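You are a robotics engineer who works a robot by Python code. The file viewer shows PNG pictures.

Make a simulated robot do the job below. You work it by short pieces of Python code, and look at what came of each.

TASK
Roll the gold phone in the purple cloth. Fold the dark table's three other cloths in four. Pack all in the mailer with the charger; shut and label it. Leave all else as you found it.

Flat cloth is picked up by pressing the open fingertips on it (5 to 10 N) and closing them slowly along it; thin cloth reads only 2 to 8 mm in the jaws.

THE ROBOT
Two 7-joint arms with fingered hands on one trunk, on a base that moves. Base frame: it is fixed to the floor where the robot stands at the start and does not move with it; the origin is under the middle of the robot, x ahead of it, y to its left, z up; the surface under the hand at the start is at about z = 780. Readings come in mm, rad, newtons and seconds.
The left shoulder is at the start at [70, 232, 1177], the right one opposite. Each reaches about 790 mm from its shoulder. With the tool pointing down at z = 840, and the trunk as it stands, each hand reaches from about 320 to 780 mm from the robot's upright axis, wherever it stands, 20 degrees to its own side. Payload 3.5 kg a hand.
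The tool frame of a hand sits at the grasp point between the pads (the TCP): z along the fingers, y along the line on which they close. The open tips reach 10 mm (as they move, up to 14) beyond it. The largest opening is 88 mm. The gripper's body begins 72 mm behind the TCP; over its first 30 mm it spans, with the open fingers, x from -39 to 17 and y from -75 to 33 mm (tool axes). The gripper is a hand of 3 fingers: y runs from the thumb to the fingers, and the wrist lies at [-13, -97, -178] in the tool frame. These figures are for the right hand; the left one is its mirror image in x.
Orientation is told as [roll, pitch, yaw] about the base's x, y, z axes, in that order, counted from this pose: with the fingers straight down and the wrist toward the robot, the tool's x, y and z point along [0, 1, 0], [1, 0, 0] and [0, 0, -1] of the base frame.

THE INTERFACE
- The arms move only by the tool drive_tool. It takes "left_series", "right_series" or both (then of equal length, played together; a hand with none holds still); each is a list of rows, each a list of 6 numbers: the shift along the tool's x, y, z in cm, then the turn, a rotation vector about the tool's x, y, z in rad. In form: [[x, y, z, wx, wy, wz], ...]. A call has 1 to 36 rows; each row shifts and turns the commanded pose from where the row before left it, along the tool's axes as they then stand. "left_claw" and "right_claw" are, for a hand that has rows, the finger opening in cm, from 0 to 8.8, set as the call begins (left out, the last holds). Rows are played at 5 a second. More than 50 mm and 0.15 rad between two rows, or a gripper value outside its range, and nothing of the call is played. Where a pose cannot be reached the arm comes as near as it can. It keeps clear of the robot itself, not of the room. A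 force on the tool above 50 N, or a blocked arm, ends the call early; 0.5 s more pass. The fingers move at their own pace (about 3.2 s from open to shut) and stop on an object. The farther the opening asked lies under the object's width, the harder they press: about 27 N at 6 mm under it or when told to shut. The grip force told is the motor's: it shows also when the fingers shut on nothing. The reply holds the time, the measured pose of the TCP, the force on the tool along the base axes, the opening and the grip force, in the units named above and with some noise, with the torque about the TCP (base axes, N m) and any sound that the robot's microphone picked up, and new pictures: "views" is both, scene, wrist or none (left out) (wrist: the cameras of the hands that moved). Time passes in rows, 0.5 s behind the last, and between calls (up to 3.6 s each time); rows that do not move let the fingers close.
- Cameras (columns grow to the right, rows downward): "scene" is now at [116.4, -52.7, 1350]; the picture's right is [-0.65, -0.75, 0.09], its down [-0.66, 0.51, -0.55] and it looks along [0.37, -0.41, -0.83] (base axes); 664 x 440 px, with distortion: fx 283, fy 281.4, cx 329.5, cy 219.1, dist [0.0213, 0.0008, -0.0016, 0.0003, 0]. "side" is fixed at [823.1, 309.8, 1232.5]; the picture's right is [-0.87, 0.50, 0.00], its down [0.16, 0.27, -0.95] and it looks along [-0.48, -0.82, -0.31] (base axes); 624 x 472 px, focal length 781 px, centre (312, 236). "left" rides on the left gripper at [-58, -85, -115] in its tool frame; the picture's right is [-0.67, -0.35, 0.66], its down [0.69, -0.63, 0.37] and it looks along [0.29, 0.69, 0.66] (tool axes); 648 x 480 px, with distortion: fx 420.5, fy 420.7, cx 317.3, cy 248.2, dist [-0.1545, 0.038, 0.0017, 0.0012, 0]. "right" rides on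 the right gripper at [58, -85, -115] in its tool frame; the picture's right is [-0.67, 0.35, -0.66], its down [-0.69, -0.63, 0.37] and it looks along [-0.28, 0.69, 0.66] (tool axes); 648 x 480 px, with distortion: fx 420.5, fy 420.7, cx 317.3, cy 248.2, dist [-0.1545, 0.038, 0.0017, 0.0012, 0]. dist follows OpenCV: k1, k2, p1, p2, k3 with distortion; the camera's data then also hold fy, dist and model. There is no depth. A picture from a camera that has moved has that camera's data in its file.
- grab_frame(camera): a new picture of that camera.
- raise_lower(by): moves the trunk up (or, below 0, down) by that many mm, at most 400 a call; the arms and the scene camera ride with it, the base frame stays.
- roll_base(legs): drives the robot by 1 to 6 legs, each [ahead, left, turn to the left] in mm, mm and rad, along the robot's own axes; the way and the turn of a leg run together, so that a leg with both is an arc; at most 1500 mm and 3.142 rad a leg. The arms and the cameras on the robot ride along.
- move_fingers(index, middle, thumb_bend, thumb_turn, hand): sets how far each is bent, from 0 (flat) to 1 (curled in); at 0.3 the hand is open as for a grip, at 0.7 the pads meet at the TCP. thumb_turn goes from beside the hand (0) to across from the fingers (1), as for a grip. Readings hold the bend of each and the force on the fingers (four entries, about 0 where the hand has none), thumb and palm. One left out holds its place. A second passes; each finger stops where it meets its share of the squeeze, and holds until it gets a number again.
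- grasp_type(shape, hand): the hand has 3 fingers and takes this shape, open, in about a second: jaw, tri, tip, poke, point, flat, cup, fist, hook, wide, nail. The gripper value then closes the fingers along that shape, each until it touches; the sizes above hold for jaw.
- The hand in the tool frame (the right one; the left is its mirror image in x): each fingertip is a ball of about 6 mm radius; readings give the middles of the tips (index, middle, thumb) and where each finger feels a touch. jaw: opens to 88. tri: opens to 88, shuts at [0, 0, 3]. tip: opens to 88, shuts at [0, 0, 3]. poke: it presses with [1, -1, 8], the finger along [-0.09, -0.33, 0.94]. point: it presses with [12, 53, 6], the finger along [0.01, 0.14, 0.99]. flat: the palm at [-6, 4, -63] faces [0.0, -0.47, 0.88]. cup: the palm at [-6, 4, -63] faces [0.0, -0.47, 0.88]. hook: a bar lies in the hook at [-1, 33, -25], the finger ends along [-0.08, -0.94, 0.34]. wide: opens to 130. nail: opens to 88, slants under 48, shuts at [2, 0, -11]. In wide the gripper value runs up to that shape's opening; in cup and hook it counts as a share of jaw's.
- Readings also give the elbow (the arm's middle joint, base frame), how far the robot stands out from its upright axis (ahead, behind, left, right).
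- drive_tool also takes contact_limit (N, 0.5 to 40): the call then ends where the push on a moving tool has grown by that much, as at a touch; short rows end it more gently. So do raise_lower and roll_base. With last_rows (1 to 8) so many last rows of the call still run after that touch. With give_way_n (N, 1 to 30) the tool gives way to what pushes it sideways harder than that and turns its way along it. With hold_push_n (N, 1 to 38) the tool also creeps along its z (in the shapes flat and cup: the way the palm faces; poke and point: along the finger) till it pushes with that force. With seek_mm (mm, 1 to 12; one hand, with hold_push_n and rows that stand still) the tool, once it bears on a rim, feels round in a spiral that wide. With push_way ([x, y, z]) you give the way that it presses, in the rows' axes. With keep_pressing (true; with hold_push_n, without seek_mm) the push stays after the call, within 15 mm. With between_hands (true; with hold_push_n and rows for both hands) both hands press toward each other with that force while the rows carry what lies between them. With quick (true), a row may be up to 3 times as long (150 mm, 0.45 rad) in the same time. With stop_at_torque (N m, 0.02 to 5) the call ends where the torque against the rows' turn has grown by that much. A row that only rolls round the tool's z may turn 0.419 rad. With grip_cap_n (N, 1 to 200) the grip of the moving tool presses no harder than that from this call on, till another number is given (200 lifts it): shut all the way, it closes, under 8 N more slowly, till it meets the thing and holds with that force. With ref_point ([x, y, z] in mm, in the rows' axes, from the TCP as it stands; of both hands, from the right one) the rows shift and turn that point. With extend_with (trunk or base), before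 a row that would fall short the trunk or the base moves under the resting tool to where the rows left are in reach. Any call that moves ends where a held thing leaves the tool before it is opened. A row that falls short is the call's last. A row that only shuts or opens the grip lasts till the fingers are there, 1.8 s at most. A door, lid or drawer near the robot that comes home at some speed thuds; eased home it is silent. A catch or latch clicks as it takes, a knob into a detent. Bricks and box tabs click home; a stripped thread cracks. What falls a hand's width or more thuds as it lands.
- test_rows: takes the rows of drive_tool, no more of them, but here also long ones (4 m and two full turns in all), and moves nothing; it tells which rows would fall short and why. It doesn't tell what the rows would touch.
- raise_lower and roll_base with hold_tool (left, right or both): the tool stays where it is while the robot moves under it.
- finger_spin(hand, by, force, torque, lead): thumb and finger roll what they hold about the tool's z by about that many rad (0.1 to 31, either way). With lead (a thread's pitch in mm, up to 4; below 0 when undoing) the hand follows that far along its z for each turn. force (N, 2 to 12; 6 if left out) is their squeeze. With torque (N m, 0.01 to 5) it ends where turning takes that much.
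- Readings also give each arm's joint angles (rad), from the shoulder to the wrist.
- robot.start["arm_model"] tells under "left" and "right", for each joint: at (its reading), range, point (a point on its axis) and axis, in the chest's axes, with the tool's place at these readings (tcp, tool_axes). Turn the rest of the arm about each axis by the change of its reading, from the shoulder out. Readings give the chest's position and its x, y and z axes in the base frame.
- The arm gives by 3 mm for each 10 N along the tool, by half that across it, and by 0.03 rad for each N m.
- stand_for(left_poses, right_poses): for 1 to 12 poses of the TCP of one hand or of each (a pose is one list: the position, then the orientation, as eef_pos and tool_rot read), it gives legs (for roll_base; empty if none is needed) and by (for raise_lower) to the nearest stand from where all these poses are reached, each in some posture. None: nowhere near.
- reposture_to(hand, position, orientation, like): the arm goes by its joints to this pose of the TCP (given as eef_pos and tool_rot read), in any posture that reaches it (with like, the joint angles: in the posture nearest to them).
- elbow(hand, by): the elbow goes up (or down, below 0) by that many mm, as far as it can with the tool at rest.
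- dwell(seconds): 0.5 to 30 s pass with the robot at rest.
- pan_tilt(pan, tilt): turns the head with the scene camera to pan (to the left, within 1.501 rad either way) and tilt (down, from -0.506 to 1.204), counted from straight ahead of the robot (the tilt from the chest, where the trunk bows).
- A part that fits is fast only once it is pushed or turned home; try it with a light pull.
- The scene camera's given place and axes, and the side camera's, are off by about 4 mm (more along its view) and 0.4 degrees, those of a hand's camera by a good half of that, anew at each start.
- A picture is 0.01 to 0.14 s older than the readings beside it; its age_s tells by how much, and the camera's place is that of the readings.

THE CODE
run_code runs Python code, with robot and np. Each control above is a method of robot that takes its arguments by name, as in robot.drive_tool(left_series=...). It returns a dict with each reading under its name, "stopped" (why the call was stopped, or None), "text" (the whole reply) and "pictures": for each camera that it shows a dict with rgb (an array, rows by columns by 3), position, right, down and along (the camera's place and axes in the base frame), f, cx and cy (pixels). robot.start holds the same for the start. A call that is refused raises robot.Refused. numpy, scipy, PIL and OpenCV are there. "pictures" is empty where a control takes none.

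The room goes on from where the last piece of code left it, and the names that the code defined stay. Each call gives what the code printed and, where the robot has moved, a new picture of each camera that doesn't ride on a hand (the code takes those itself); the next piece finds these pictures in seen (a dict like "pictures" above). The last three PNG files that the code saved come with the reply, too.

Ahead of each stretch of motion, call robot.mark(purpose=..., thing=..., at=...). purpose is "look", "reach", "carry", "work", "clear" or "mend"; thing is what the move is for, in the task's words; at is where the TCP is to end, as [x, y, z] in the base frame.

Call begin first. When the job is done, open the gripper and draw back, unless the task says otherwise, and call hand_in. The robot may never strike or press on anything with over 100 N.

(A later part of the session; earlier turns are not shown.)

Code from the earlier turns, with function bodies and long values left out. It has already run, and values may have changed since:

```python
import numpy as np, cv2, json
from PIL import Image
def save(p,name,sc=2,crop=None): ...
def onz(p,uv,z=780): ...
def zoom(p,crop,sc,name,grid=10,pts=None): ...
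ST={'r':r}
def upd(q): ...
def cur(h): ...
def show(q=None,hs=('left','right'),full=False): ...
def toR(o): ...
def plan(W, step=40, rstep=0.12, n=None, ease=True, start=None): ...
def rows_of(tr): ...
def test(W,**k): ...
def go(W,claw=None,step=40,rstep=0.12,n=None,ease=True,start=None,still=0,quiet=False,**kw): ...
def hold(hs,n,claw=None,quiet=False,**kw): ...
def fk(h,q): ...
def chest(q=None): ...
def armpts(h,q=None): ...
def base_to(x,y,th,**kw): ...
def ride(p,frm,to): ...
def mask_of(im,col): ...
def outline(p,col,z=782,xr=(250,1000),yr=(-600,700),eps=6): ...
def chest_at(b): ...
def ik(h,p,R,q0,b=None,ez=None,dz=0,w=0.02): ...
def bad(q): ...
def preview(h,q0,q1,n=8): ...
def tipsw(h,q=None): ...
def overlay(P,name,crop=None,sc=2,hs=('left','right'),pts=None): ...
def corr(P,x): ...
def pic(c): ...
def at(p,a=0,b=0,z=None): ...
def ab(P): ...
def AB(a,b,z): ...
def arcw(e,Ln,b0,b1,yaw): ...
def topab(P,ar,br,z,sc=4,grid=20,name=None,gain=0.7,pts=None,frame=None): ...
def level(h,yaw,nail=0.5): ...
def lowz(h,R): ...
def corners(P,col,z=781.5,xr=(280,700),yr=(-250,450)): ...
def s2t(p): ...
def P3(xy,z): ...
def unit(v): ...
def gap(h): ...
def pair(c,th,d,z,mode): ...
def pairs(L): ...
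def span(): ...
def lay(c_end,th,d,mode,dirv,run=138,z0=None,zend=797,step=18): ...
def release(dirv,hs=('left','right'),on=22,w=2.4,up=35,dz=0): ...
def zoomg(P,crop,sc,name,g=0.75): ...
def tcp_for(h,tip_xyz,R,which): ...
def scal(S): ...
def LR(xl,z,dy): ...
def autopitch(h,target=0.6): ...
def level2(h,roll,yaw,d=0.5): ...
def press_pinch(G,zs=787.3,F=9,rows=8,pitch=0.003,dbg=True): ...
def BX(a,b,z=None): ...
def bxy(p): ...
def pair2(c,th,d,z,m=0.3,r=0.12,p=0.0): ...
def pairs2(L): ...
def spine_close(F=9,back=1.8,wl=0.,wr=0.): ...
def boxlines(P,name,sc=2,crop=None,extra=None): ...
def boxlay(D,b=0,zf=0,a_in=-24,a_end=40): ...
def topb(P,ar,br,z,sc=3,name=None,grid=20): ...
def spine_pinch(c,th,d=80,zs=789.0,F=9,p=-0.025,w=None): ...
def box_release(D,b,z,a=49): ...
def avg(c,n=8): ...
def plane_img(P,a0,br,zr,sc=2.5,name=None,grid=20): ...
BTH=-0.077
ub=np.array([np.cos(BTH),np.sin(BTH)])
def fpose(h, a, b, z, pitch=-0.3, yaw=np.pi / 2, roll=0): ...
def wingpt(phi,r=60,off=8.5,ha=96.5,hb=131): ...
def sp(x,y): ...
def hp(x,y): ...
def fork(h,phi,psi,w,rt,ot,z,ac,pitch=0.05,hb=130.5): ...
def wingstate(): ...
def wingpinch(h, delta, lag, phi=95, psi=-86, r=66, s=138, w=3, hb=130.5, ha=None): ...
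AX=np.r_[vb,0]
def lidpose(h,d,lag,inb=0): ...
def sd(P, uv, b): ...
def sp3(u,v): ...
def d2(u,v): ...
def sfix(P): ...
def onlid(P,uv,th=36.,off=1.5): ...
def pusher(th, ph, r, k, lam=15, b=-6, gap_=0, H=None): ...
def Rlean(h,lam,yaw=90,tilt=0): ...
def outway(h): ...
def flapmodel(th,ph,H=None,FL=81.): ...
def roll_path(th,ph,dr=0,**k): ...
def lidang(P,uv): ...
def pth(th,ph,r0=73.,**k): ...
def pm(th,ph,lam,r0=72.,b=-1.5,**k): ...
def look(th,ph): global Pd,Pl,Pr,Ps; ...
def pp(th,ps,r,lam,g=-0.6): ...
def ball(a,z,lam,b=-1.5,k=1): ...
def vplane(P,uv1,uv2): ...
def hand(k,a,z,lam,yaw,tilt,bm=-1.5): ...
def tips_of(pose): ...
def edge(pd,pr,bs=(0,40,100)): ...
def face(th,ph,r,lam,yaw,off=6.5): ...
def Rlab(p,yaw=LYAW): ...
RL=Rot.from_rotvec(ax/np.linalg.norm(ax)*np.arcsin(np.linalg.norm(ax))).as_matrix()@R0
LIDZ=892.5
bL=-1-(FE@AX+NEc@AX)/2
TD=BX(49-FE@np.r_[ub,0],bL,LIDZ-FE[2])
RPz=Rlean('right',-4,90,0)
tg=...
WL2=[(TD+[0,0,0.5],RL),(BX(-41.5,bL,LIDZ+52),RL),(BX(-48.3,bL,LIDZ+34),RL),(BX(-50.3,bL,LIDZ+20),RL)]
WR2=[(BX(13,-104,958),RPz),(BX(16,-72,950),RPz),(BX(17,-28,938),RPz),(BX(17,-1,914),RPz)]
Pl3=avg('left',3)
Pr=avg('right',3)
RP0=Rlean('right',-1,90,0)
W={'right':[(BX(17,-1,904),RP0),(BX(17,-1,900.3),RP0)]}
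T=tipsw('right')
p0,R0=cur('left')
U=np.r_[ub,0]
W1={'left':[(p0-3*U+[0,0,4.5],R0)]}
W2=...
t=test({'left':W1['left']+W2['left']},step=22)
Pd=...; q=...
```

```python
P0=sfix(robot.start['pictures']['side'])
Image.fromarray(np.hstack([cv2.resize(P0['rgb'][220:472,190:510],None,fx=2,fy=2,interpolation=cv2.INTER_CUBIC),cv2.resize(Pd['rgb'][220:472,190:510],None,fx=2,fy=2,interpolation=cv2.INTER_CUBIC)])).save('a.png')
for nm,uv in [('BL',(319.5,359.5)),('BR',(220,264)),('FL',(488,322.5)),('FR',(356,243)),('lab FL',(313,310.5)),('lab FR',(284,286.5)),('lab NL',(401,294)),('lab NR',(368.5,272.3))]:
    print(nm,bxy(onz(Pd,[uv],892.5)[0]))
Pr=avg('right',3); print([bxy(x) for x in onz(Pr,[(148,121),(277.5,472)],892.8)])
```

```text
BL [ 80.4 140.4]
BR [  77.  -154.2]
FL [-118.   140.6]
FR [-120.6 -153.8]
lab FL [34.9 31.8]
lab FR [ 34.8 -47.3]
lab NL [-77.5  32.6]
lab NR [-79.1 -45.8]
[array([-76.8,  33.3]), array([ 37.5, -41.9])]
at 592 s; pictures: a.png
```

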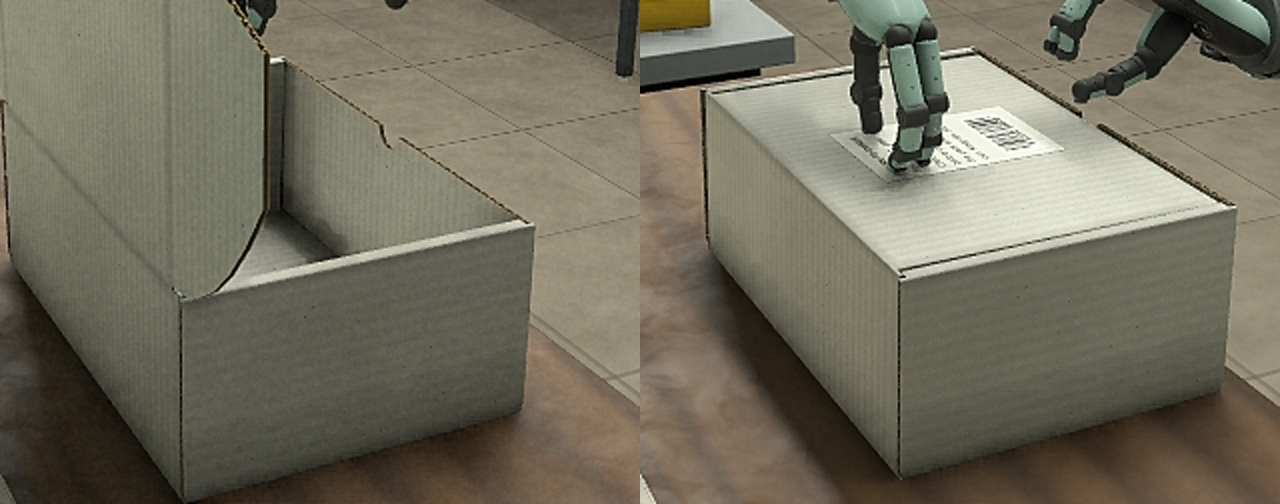

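```python
for nm,uv in [('BL0',(190+182/2,220+297/2)),('FL0',(190+535/2,220+225/2)),('FR0',(190+286/2,220+58/2))]:
    print(nm,bxy(onz(P0,[uv],892.5)[0]))
```

```text
BL0 [120.8 141.3]
FL0 [-74.1 147.2]
FR0 [ -80.3 -144.7]
at 592 s; pictures: none, as the robot has not moved
```

```python
RW=Rlab(45,BTH-0.2)
WLp=[(BX(-128,10,920),Rlab(36,BTH-0.1)),(BX(-146,4,888),RW),(BX(-143,3,860),RW)]
WLq=[(BX(-100,3,858),RW)]
t=test({'left':WLp+WLq},step=16)
print([(bxy(WLp[-1][0]+RW@np.array(x)),(WLp[-1][0]+RW@np.array(x))[2].round()) for x in ST['r']['left_fingertips']])
robot.mark(purpose='work',thing="label",at=[float(x) for x in cur('right')[0]])
q=hold(['right'],6,hold_push_n=7,keep_pressing=True)
T=tipsw('right'); print([(bxy(t_),t_[2].round(1)) for t_ in T])
Pd=sfix(avg('side',4)); zoom(Pd,(200,200,520,400),4,'b.png')
```

```text
11 rows: every row is in reach
left fingertips at the last pose, as now bent (base frame): [[301.0, -399.0, 867.0], [305.0, -386.0, 867.0], [280.0, -388.0, 844.0]]
[(array([-130.7,   -4.6]), np.float64(870.0)), (array([-128.5,    8.1]), np.float64(869.0)), (array([-152.5,    5.5]), np.float64(846.0))]
t 593.1 stopped: None base [-192.9, -344.8, -0.093] out [680.0, 240.0, 310.0, 300.0]
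  right [404.8, -403.5, 900.0] [0.021, -0.005, 1.496] F [-0.7, -0.3, 7.2] w 40.4 gf 0.1 ff [0.1, 1.7, 0.0, 0.0, 3.5, 0.0] elb [138.0, -588.0, 1059.0]
     tips [[5.3, 26.0, 2.6], [-9.7, 26.5, 2.8], [0.1, -26.6, 1.9]] q [1.276, 0.187, -0.391, 0.726, 1.733, -1.745, -0.578]
  >> right joints allow a turn about the tool's z of: [2.793, -0.175]
  >> stops so far: 1
[(array([10.6, 25.1]), np.float64(897.6)), (array([25.6, 25.6]), np.float64(897.1)), (array([ 16. , -27.5]), np.float64(898.0))]
at 593 s; pictures: scene, side, b.png
```

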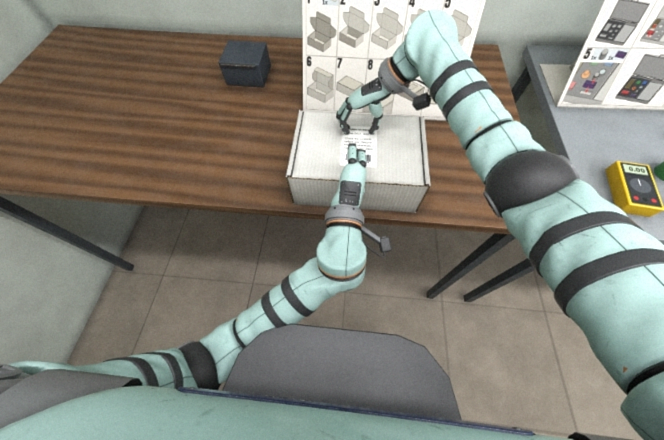

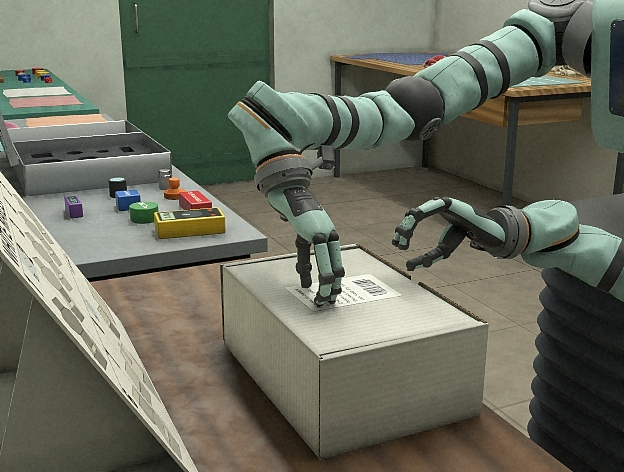

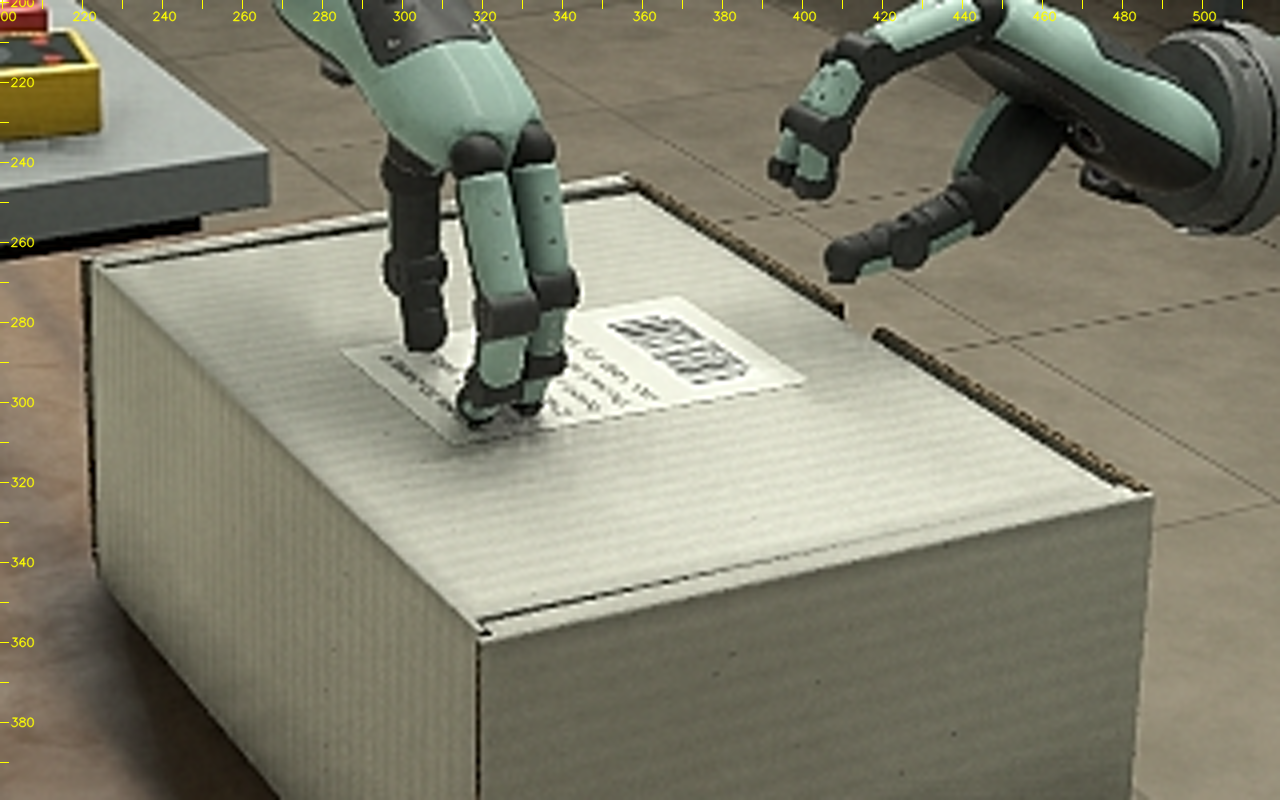

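```python
WLp=[(BX(-128,7,920),Rlab(36,BTH-0.1)),(BX(-146,-4,888),RW),(BX(-143,-8,862),RW)]
WLq=[(BX(-98,-6,860),RW)]
robot.mark(purpose='reach',thing="mailer",at=[float(x) for x in WLp[-1][0]])
q=go({'left':WLp},step=16,quiet=True); show(hs=('left',))
if not bad(q):
    robot.mark(purpose='mend',thing="mailer",at=[float(x) for x in WLq[-1][0]])
    q=go({'left':WLq},step=5,quiet=True,contact_limit=18); show(full=True)
Pd=sfix(avg('side',4)); zoom(Pd,(180,200,520,472),3.5,'b.png')
```

```text
t 595.0 stopped: None base [-192.9, -344.8, -0.093] out [680.0, 240.0, 320.0, 300.0]
  left [245.2, -398.4, 861.6] [0.002, -0.789, -0.272] F [2.2, 1.8, 1.7] w 19.8 gf 0.0 ff [0.1, 0.1, 0.0, 0.0, 0.0, 0.0] elb [-98.0, -103.0, 854.0]
  >> left joints allow a turn about the tool's z of: [3.491, -0.349]
  >> stops so far: 1
t 597.4 stopped: None base [-192.9, -344.8, -0.093] out [680.0, 240.0, 320.0, 300.0]
  left [288.8, -400.4, 861.4] [0.0, -0.785, -0.281] F [-3.9, 2.4, 2.1] w 19.6 gf 0.0 ff [0.1, 5.2, 0.0, 0.0, 0.1, 0.1] elb [-64.0, -109.0, 858.0]
     tips [[-5.0, 16.8, 2.4], [9.1, 16.1, 4.3], [0.6, -16.7, 2.8]] q [0.239, 0.101, -0.742, 1.883, -0.625, -0.93, 1.204]
  right [405.4, -403.3, 899.2] [0.017, -0.009, 1.494] F [2.0, -1.5, 6.2] w 40.4 gf 0.0 ff [0.0, 5.1, 0.0, 0.0, 0.1, 0.0] elb [138.0, -588.0, 1059.0]
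     tips [[5.3, 26.0, 2.6], [-9.7, 26.5, 2.8], [-0.5, -26.7, 1.5]] q [1.276, 0.185, -0.389, 0.721, 1.73, -1.738, -0.586]
  >> left joints allow a turn about the tool's z of: [2.618, -0.349]
  >> stops so far: 1
at 598 s; pictures: scene, side, b.png
```

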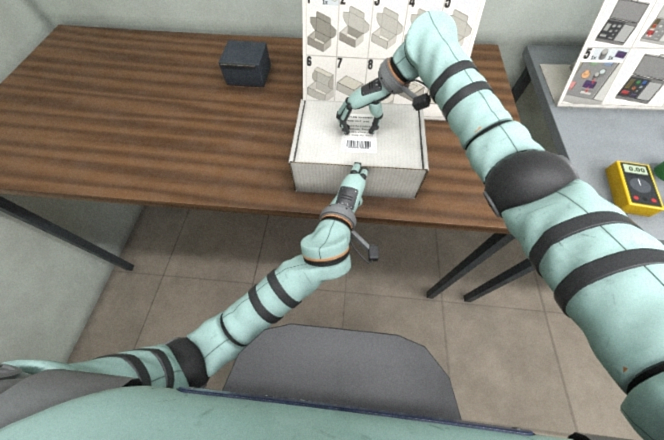

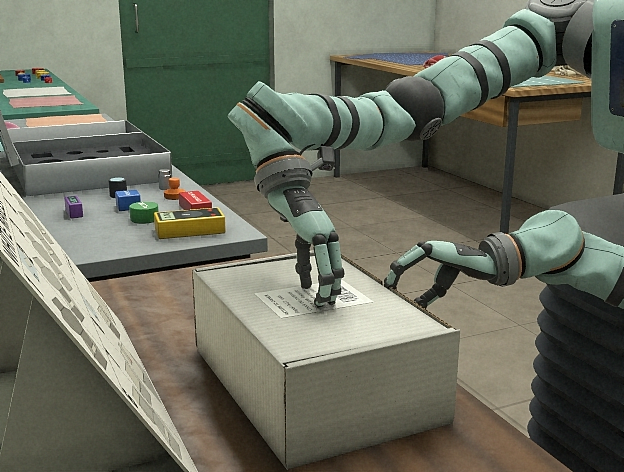

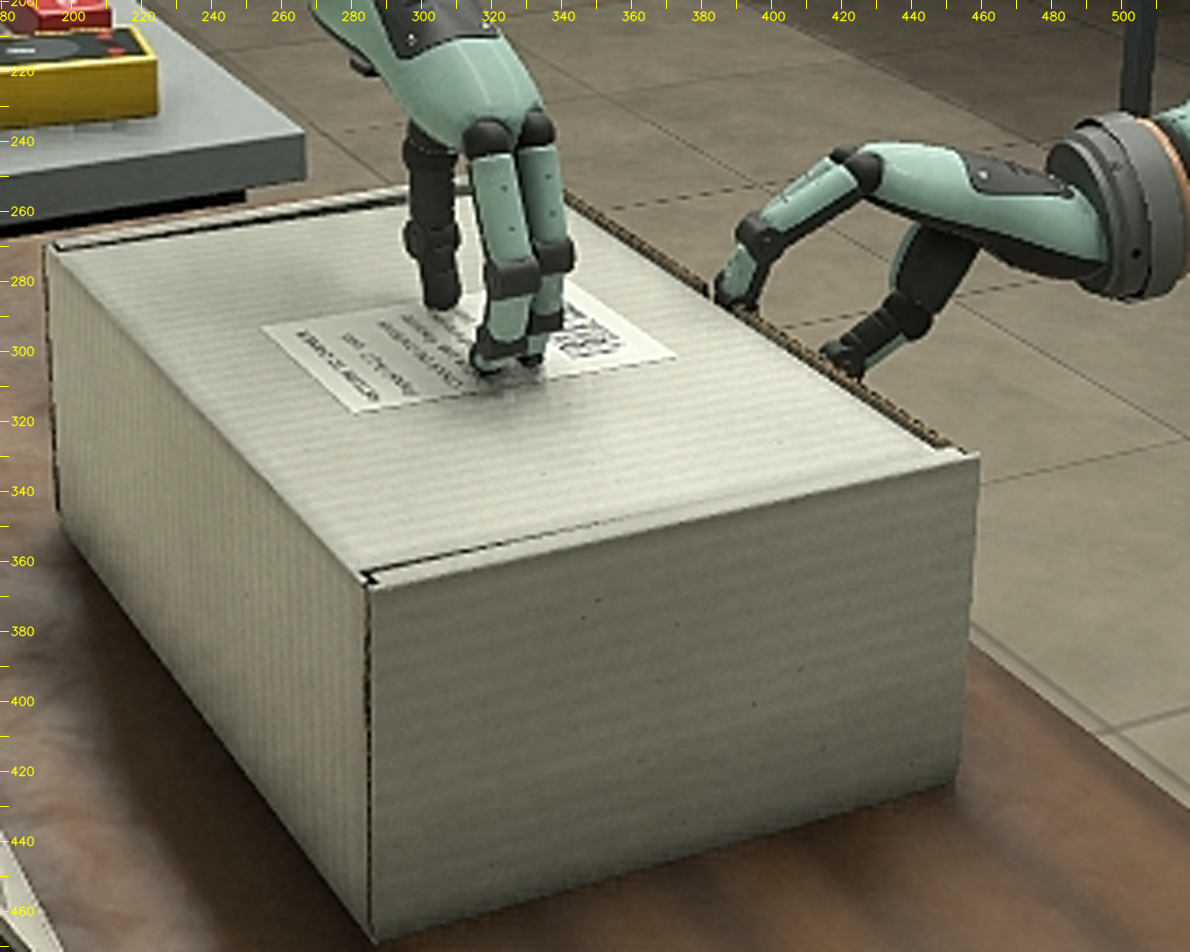

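```python
p0,R0=cur('right')
W={'right':[(BX(-38,-3,p0[2]-0.3),R0)]}
robot.mark(purpose='work',thing="label",at=[float(x) for x in W['right'][-1][0]])
q=go(W,step=6,quiet=True,hold_push_n=6.5,still=1); show(full=True)
T=tipsw('right'); print([(bxy(t_),t_[2].round(1)) for t_ in T])
Pd=sfix(avg('side',4)); zoom(Pd,(180,200,520,472),3.5,'b.png')
zoom(avg('right',3),(0,100,648,480),2,'c.png',grid=50)
```

```text
t 600.6 stopped: None base [-192.9, -344.8, -0.093] out [620.0, 240.0, 320.0, 330.0]
  left [290.0, -399.9, 861.0] [0.0, -0.785, -0.281] F [-3.7, 1.8, 3.3] w 20.4 gf 0.0 ff [0.1, 4.8, 0.0, 0.1, 0.0, 0.0] elb [-63.0, -109.0, 858.0]
     tips [[-5.0, 16.8, 2.4], [9.3, 15.8, 3.7], [0.6, -16.7, 2.8]] q [0.243, 0.103, -0.738, 1.88, -0.625, -0.927, 1.206]
  right [350.0, -400.9, 897.3] [0.017, -0.007, 1.494] F [2.1, -0.1, 7.2] w 39.2 gf 0.1 ff [0.0, 4.4, 0.1, 0.1, 2.3, 0.0] elb [109.0, -627.0, 1007.0]
     tips [[5.3, 26.0, 2.6], [-9.7, 26.5, 2.8], [-1.1, -25.8, 3.8]] q [1.068, 0.269, -0.447, 1.189, 1.758, -1.815, -0.311]
  >> right joints allow a turn about the tool's z of: [2.269, -0.698]
  >> stops so far: 1
[(array([-44.1,  23.5]), np.float64(895.0)), (array([-29.1,  24. ]), np.float64(894.5)), (array([-37.7, -28.3]), np.float64(893.3))]
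at 601 s; pictures: scene, side, b.png, c.png
```

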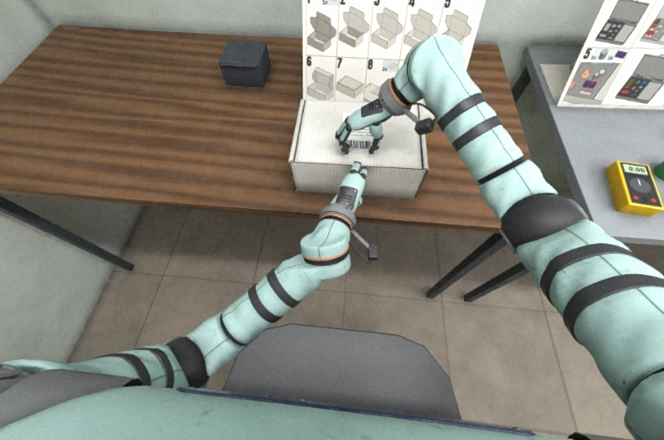

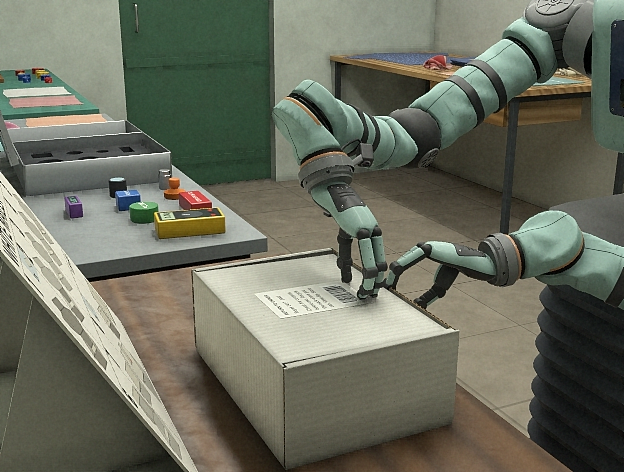

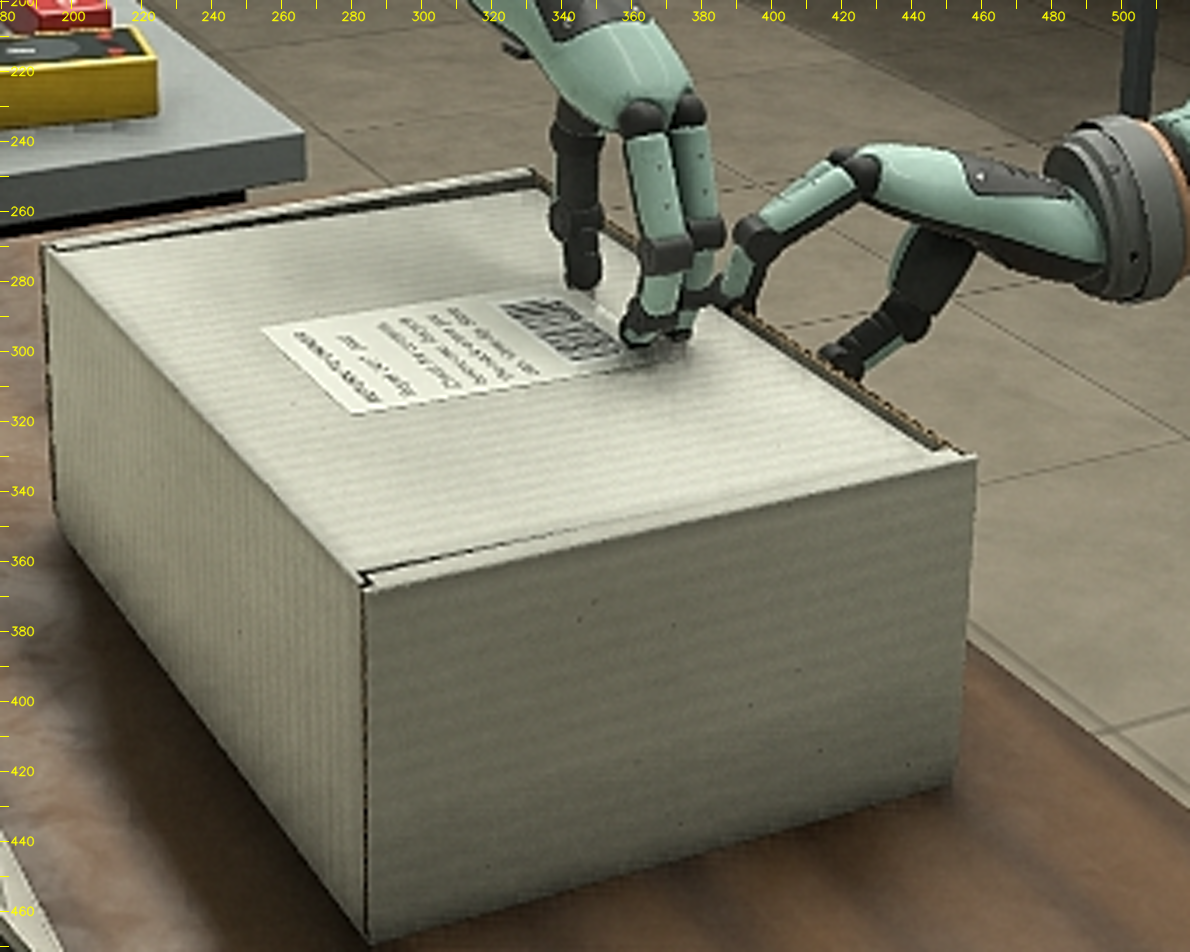

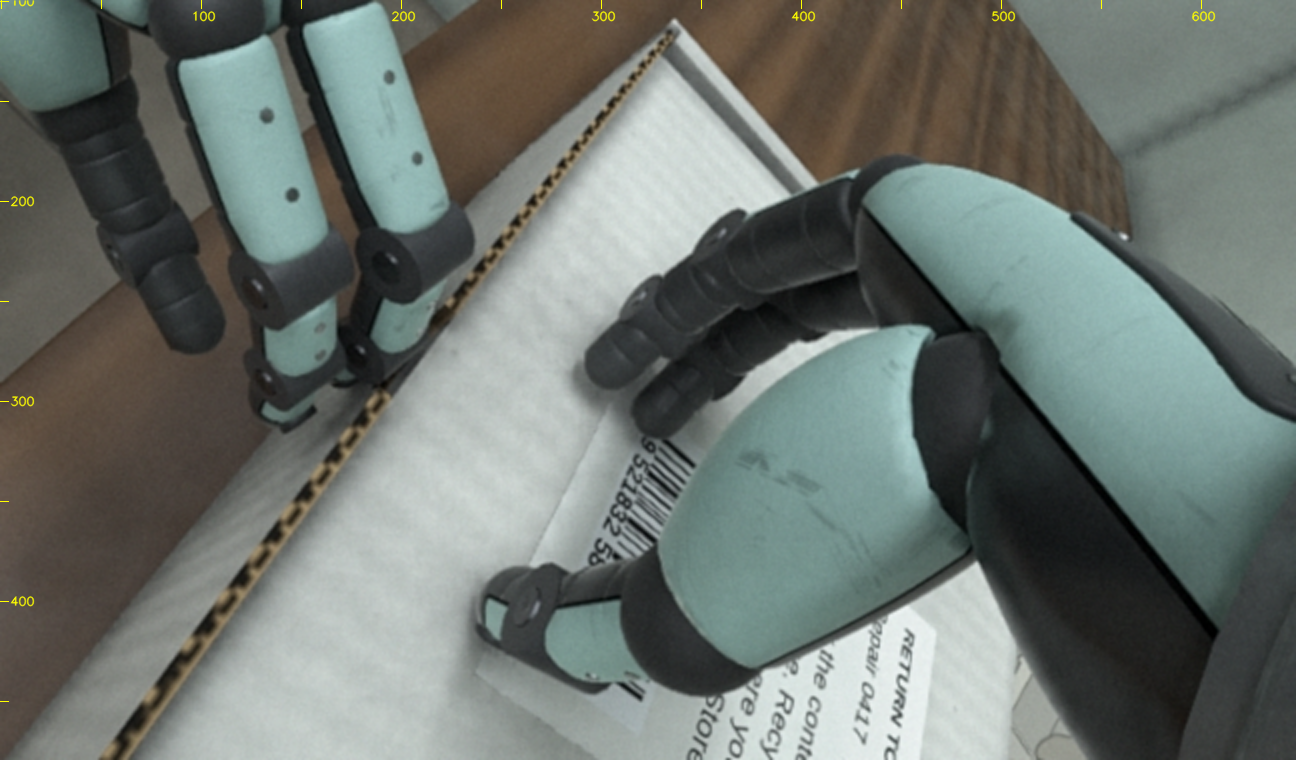

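```python
pl,Rl_=cur('left'); pr,Rr_=cur('right')
Wa={'left':[(pl-22*U+10*AX+[0,0,3],Rl_)],'right':[(pr+[0,0,24]-6*AX,Rr_)]}
Wb={'left':[(BX(-140,90,885),Rlab(47,BTH-0.2)),(BX(-150,240,950),Rlab(52,BTH-0.15))],'right':[(BX(-65,-80,975),Rlean('right',0,84)),(BX(-130,-215,1010),Rlean('right',2,70))]}
t=test({h:Wa[h]+Wb[h] for h in Wa},step=32)
if 'every row' in t['text']:
    robot.mark(purpose='clear',thing="mailer",at=[float(x) for x in Wb['right'][-1][0]])
    q=go(Wa,n=3,ease=False,quiet=True); print(q['stopped'])
    q=go(Wb,step=32,claw={'left':8.0,'right':8.0},grip_cap_n=200,quiet=True); show(full=True)
    Pd=sfix(avg('side',6)); zoom(Pd,(180,200,520,472),3.5,'b.png')
    Ps=scal(avg('scene',6)); save(Ps,'s.png',2); topb(Ps,(-120,160),(-180,180),892.5,3,'a.png')
```

```text
11 rows: every row is in reach
left fingertips at the last pose, as now bent (base frame): [[272.0, -158.0, 956.0], [275.0, -145.0, 956.0], [247.0, -148.0, 936.0]]
right fingertips at the last pose, as now bent (base frame): [[251.0, -581.0, 1004.0], [264.0, -586.0, 1005.0], [235.0, -631.0, 1004.0]]
None
t 605.1 stopped: None base [-192.9, -344.8, -0.093] out [490.0, 240.0, 400.0, 540.0]
  left [257.4, -150.2, 949.1] [-0.003, -0.665, -0.222] F [2.0, 1.0, 1.5] w 76.4 gf 0.0 ff [0.0, 0.0, 0.1, 0.1, 0.0, 0.0] elb [-146.0, -8.0, 872.0]
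     tips [[-4.6, 45.6, 2.9], [10.9, 46.3, 3.4], [0.5, -46.4, 1.8]] q [-0.082, 0.339, -0.003, 2.515, 0.499, -1.117, 0.499]
  right [242.8, -606.7, 1008.9] [-0.035, -0.014, 1.15] F [-0.7, 0.5, 0.3] w 80.4 gf 0.1 ff [0.1, 0.0, 0.1, 0.0, 0.0, 0.1] elb [-3.0, -821.0, 1032.0]
     tips [[4.6, 46.0, 3.0], [-8.7, 45.3, 2.8], [-0.5, -46.9, 1.6]] q [0.73, 0.941, -0.147, 1.962, 2.138, -1.909, 0.182]
  >> left joints allow a turn about the tool's z of: [5.061, 0.0]
  >> right joints allow a turn about the tool's z of: [1.92, -1.047]
  >> stops so far: 1
at 605 s; pictures: scene, side, b.png, s.png, a.png
```

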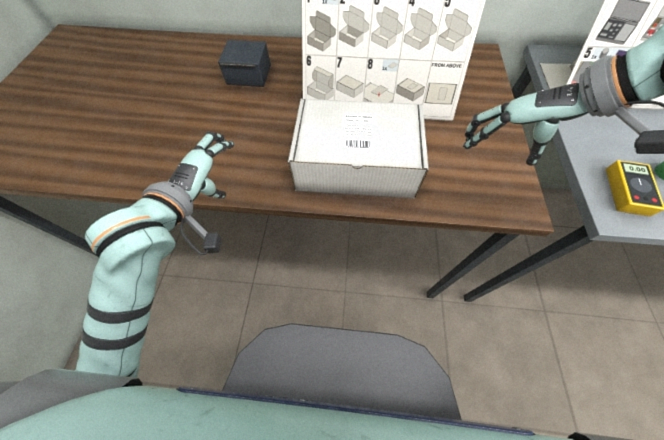

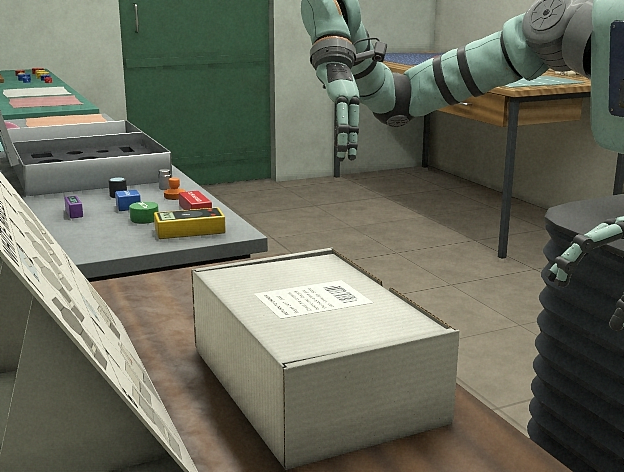

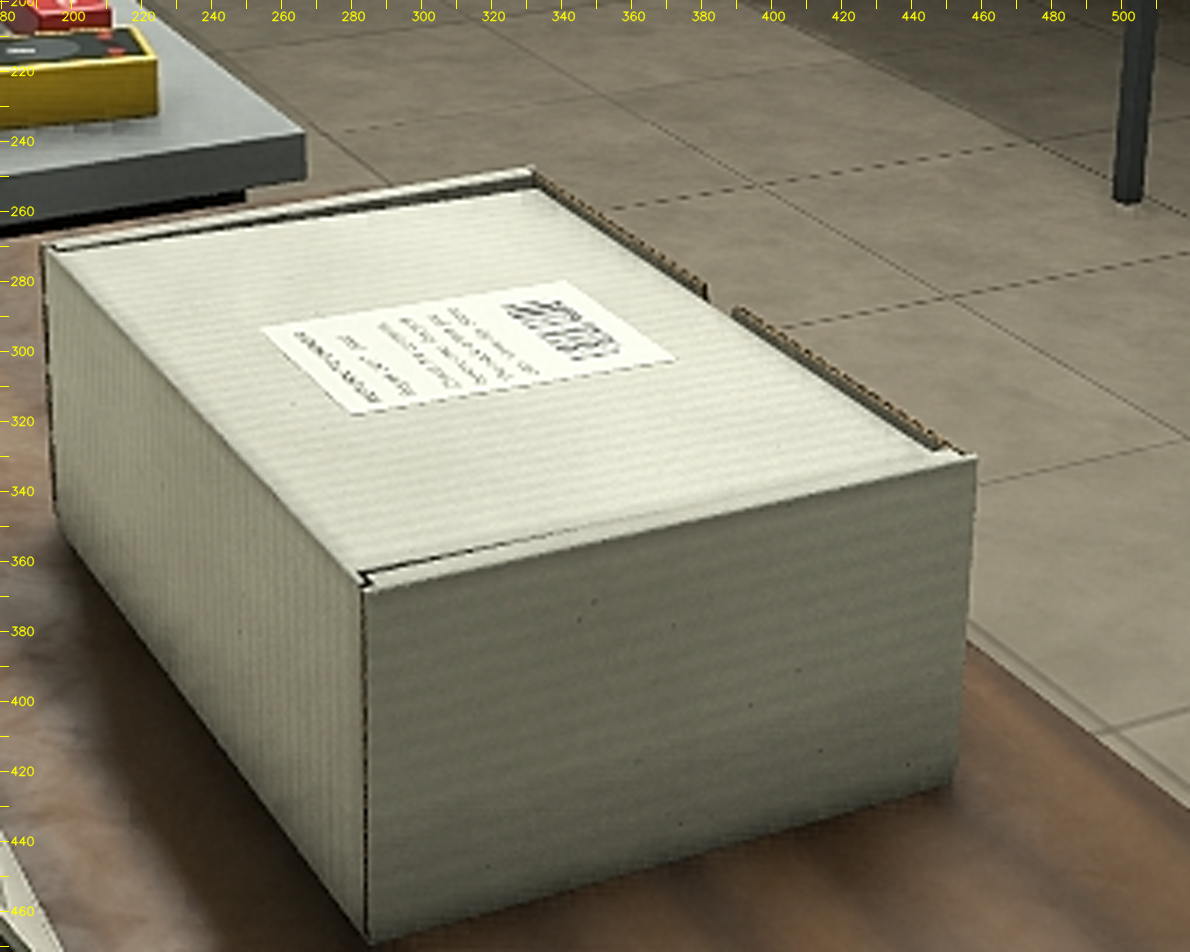

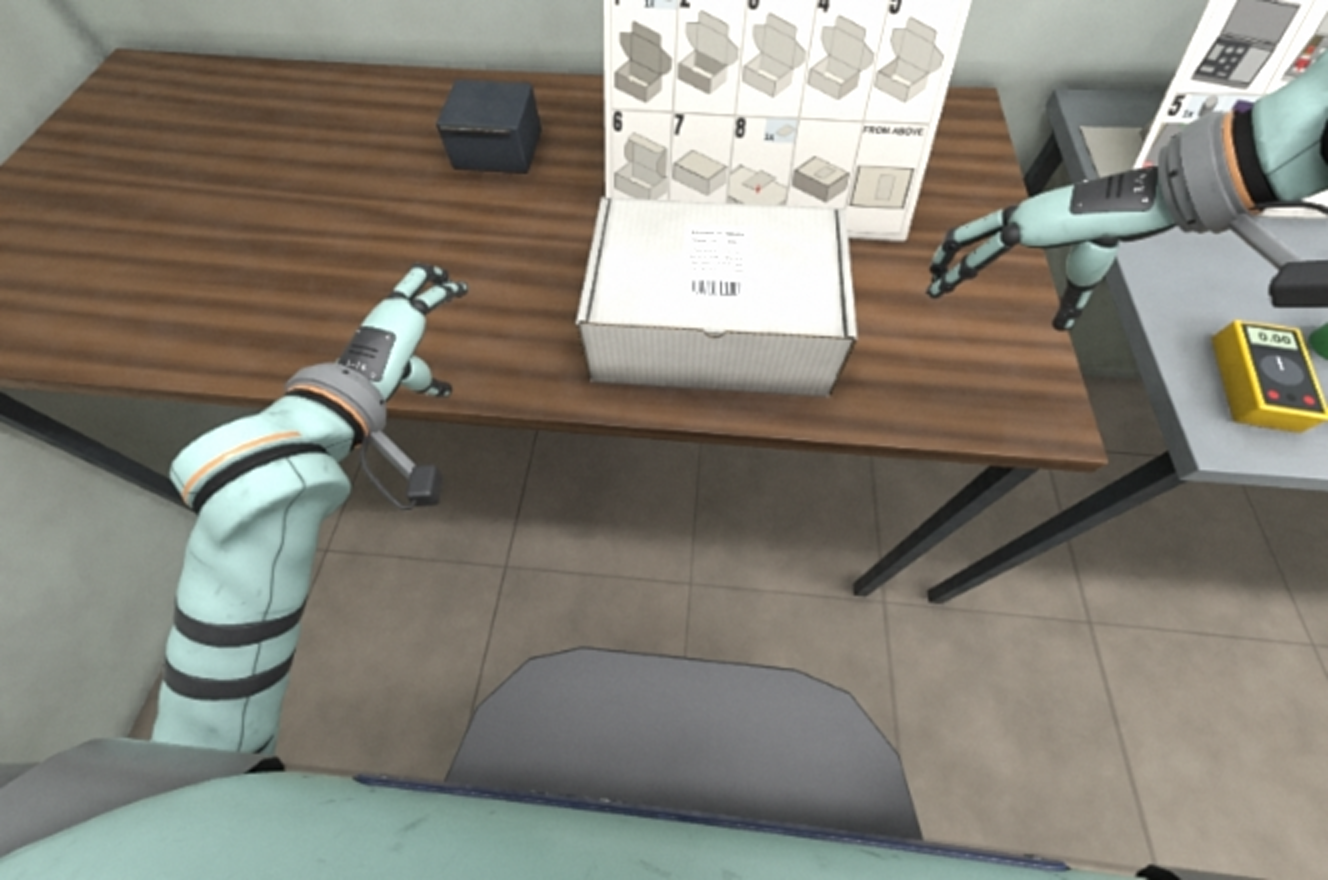

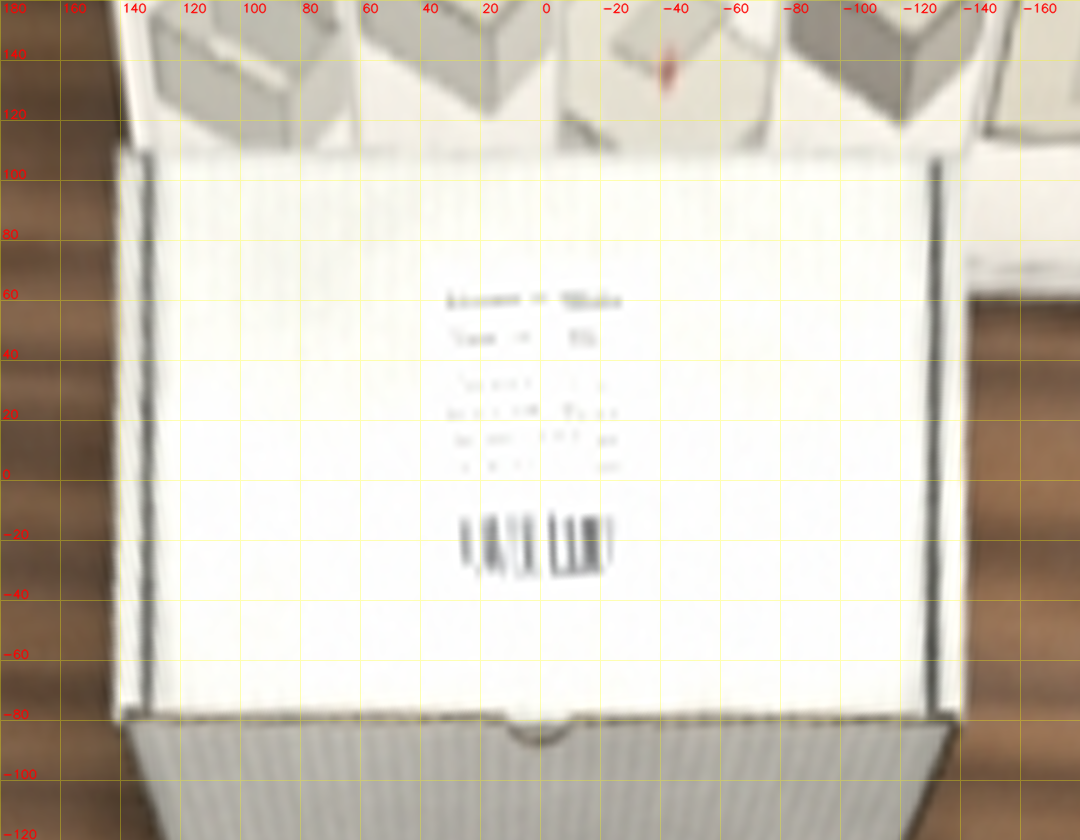

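```python
A=robot.start['pictures']['side']['rgb']; B=avg('side',4)['rgb']
Image.fromarray(np.hstack([A,B])).save('a.png')
Pd=sfix(avg('side',4))
for nm,uv in [('BL',(284,367.5)),('FL',(458.5,329.5)),('FR',(332,247.5))]: print(nm,bxy(onz(Pd,[uv],892.5)[0]))
Pn=avg('right',2); Pm=avg('left',2); Image.fromarray(np.hstack([Pm['rgb'],Pn['rgb']])).save('b.png')
```

```text
BL [117.5 140.7]
FL [-79.4 141.6]
FR [ -81.9 -150.9]
at 605 s; pictures: a.png, b.png
```

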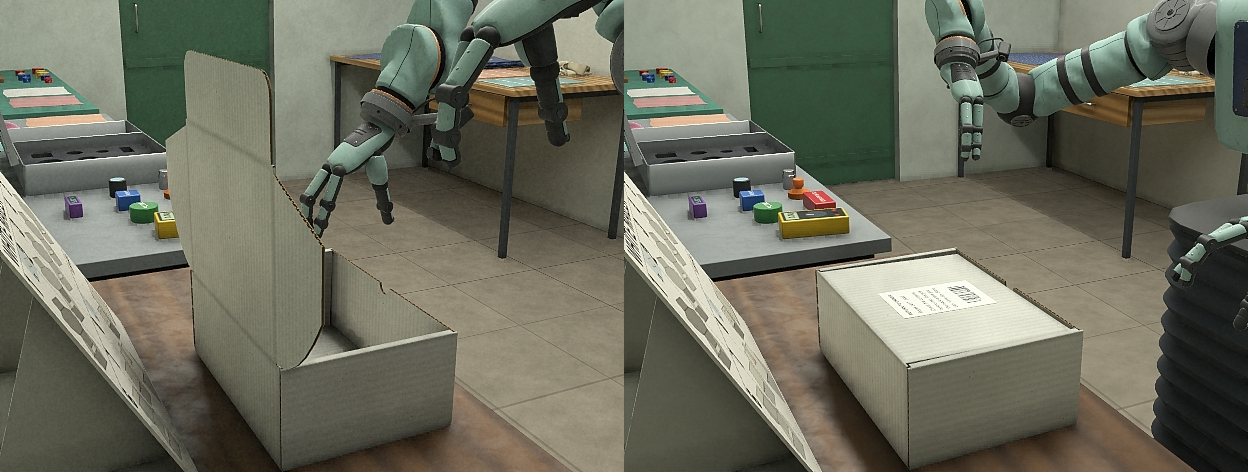

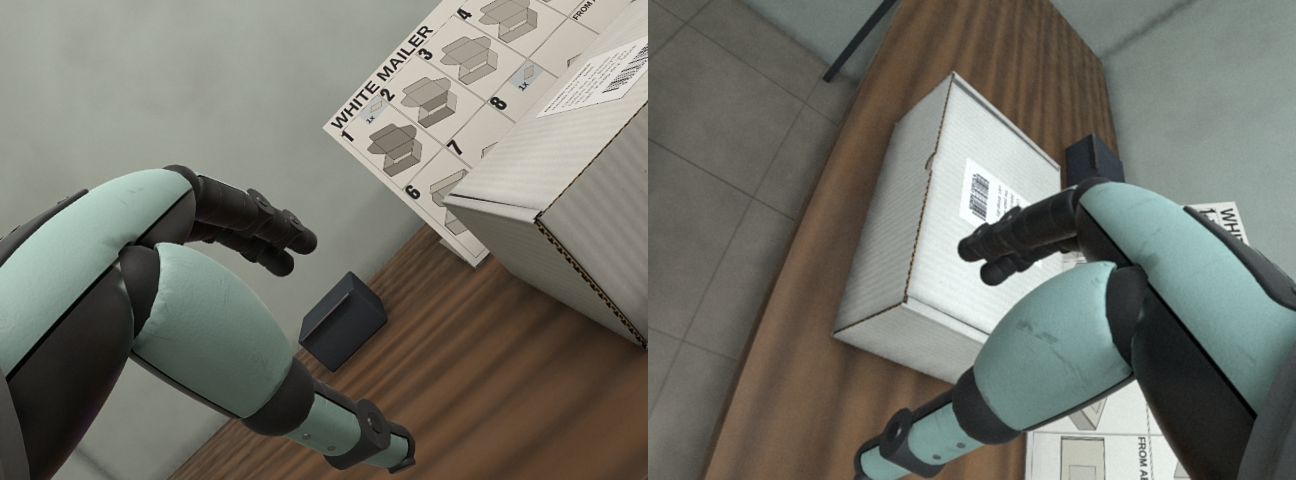

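Request:
hand_in()

```text
Handed in.
```

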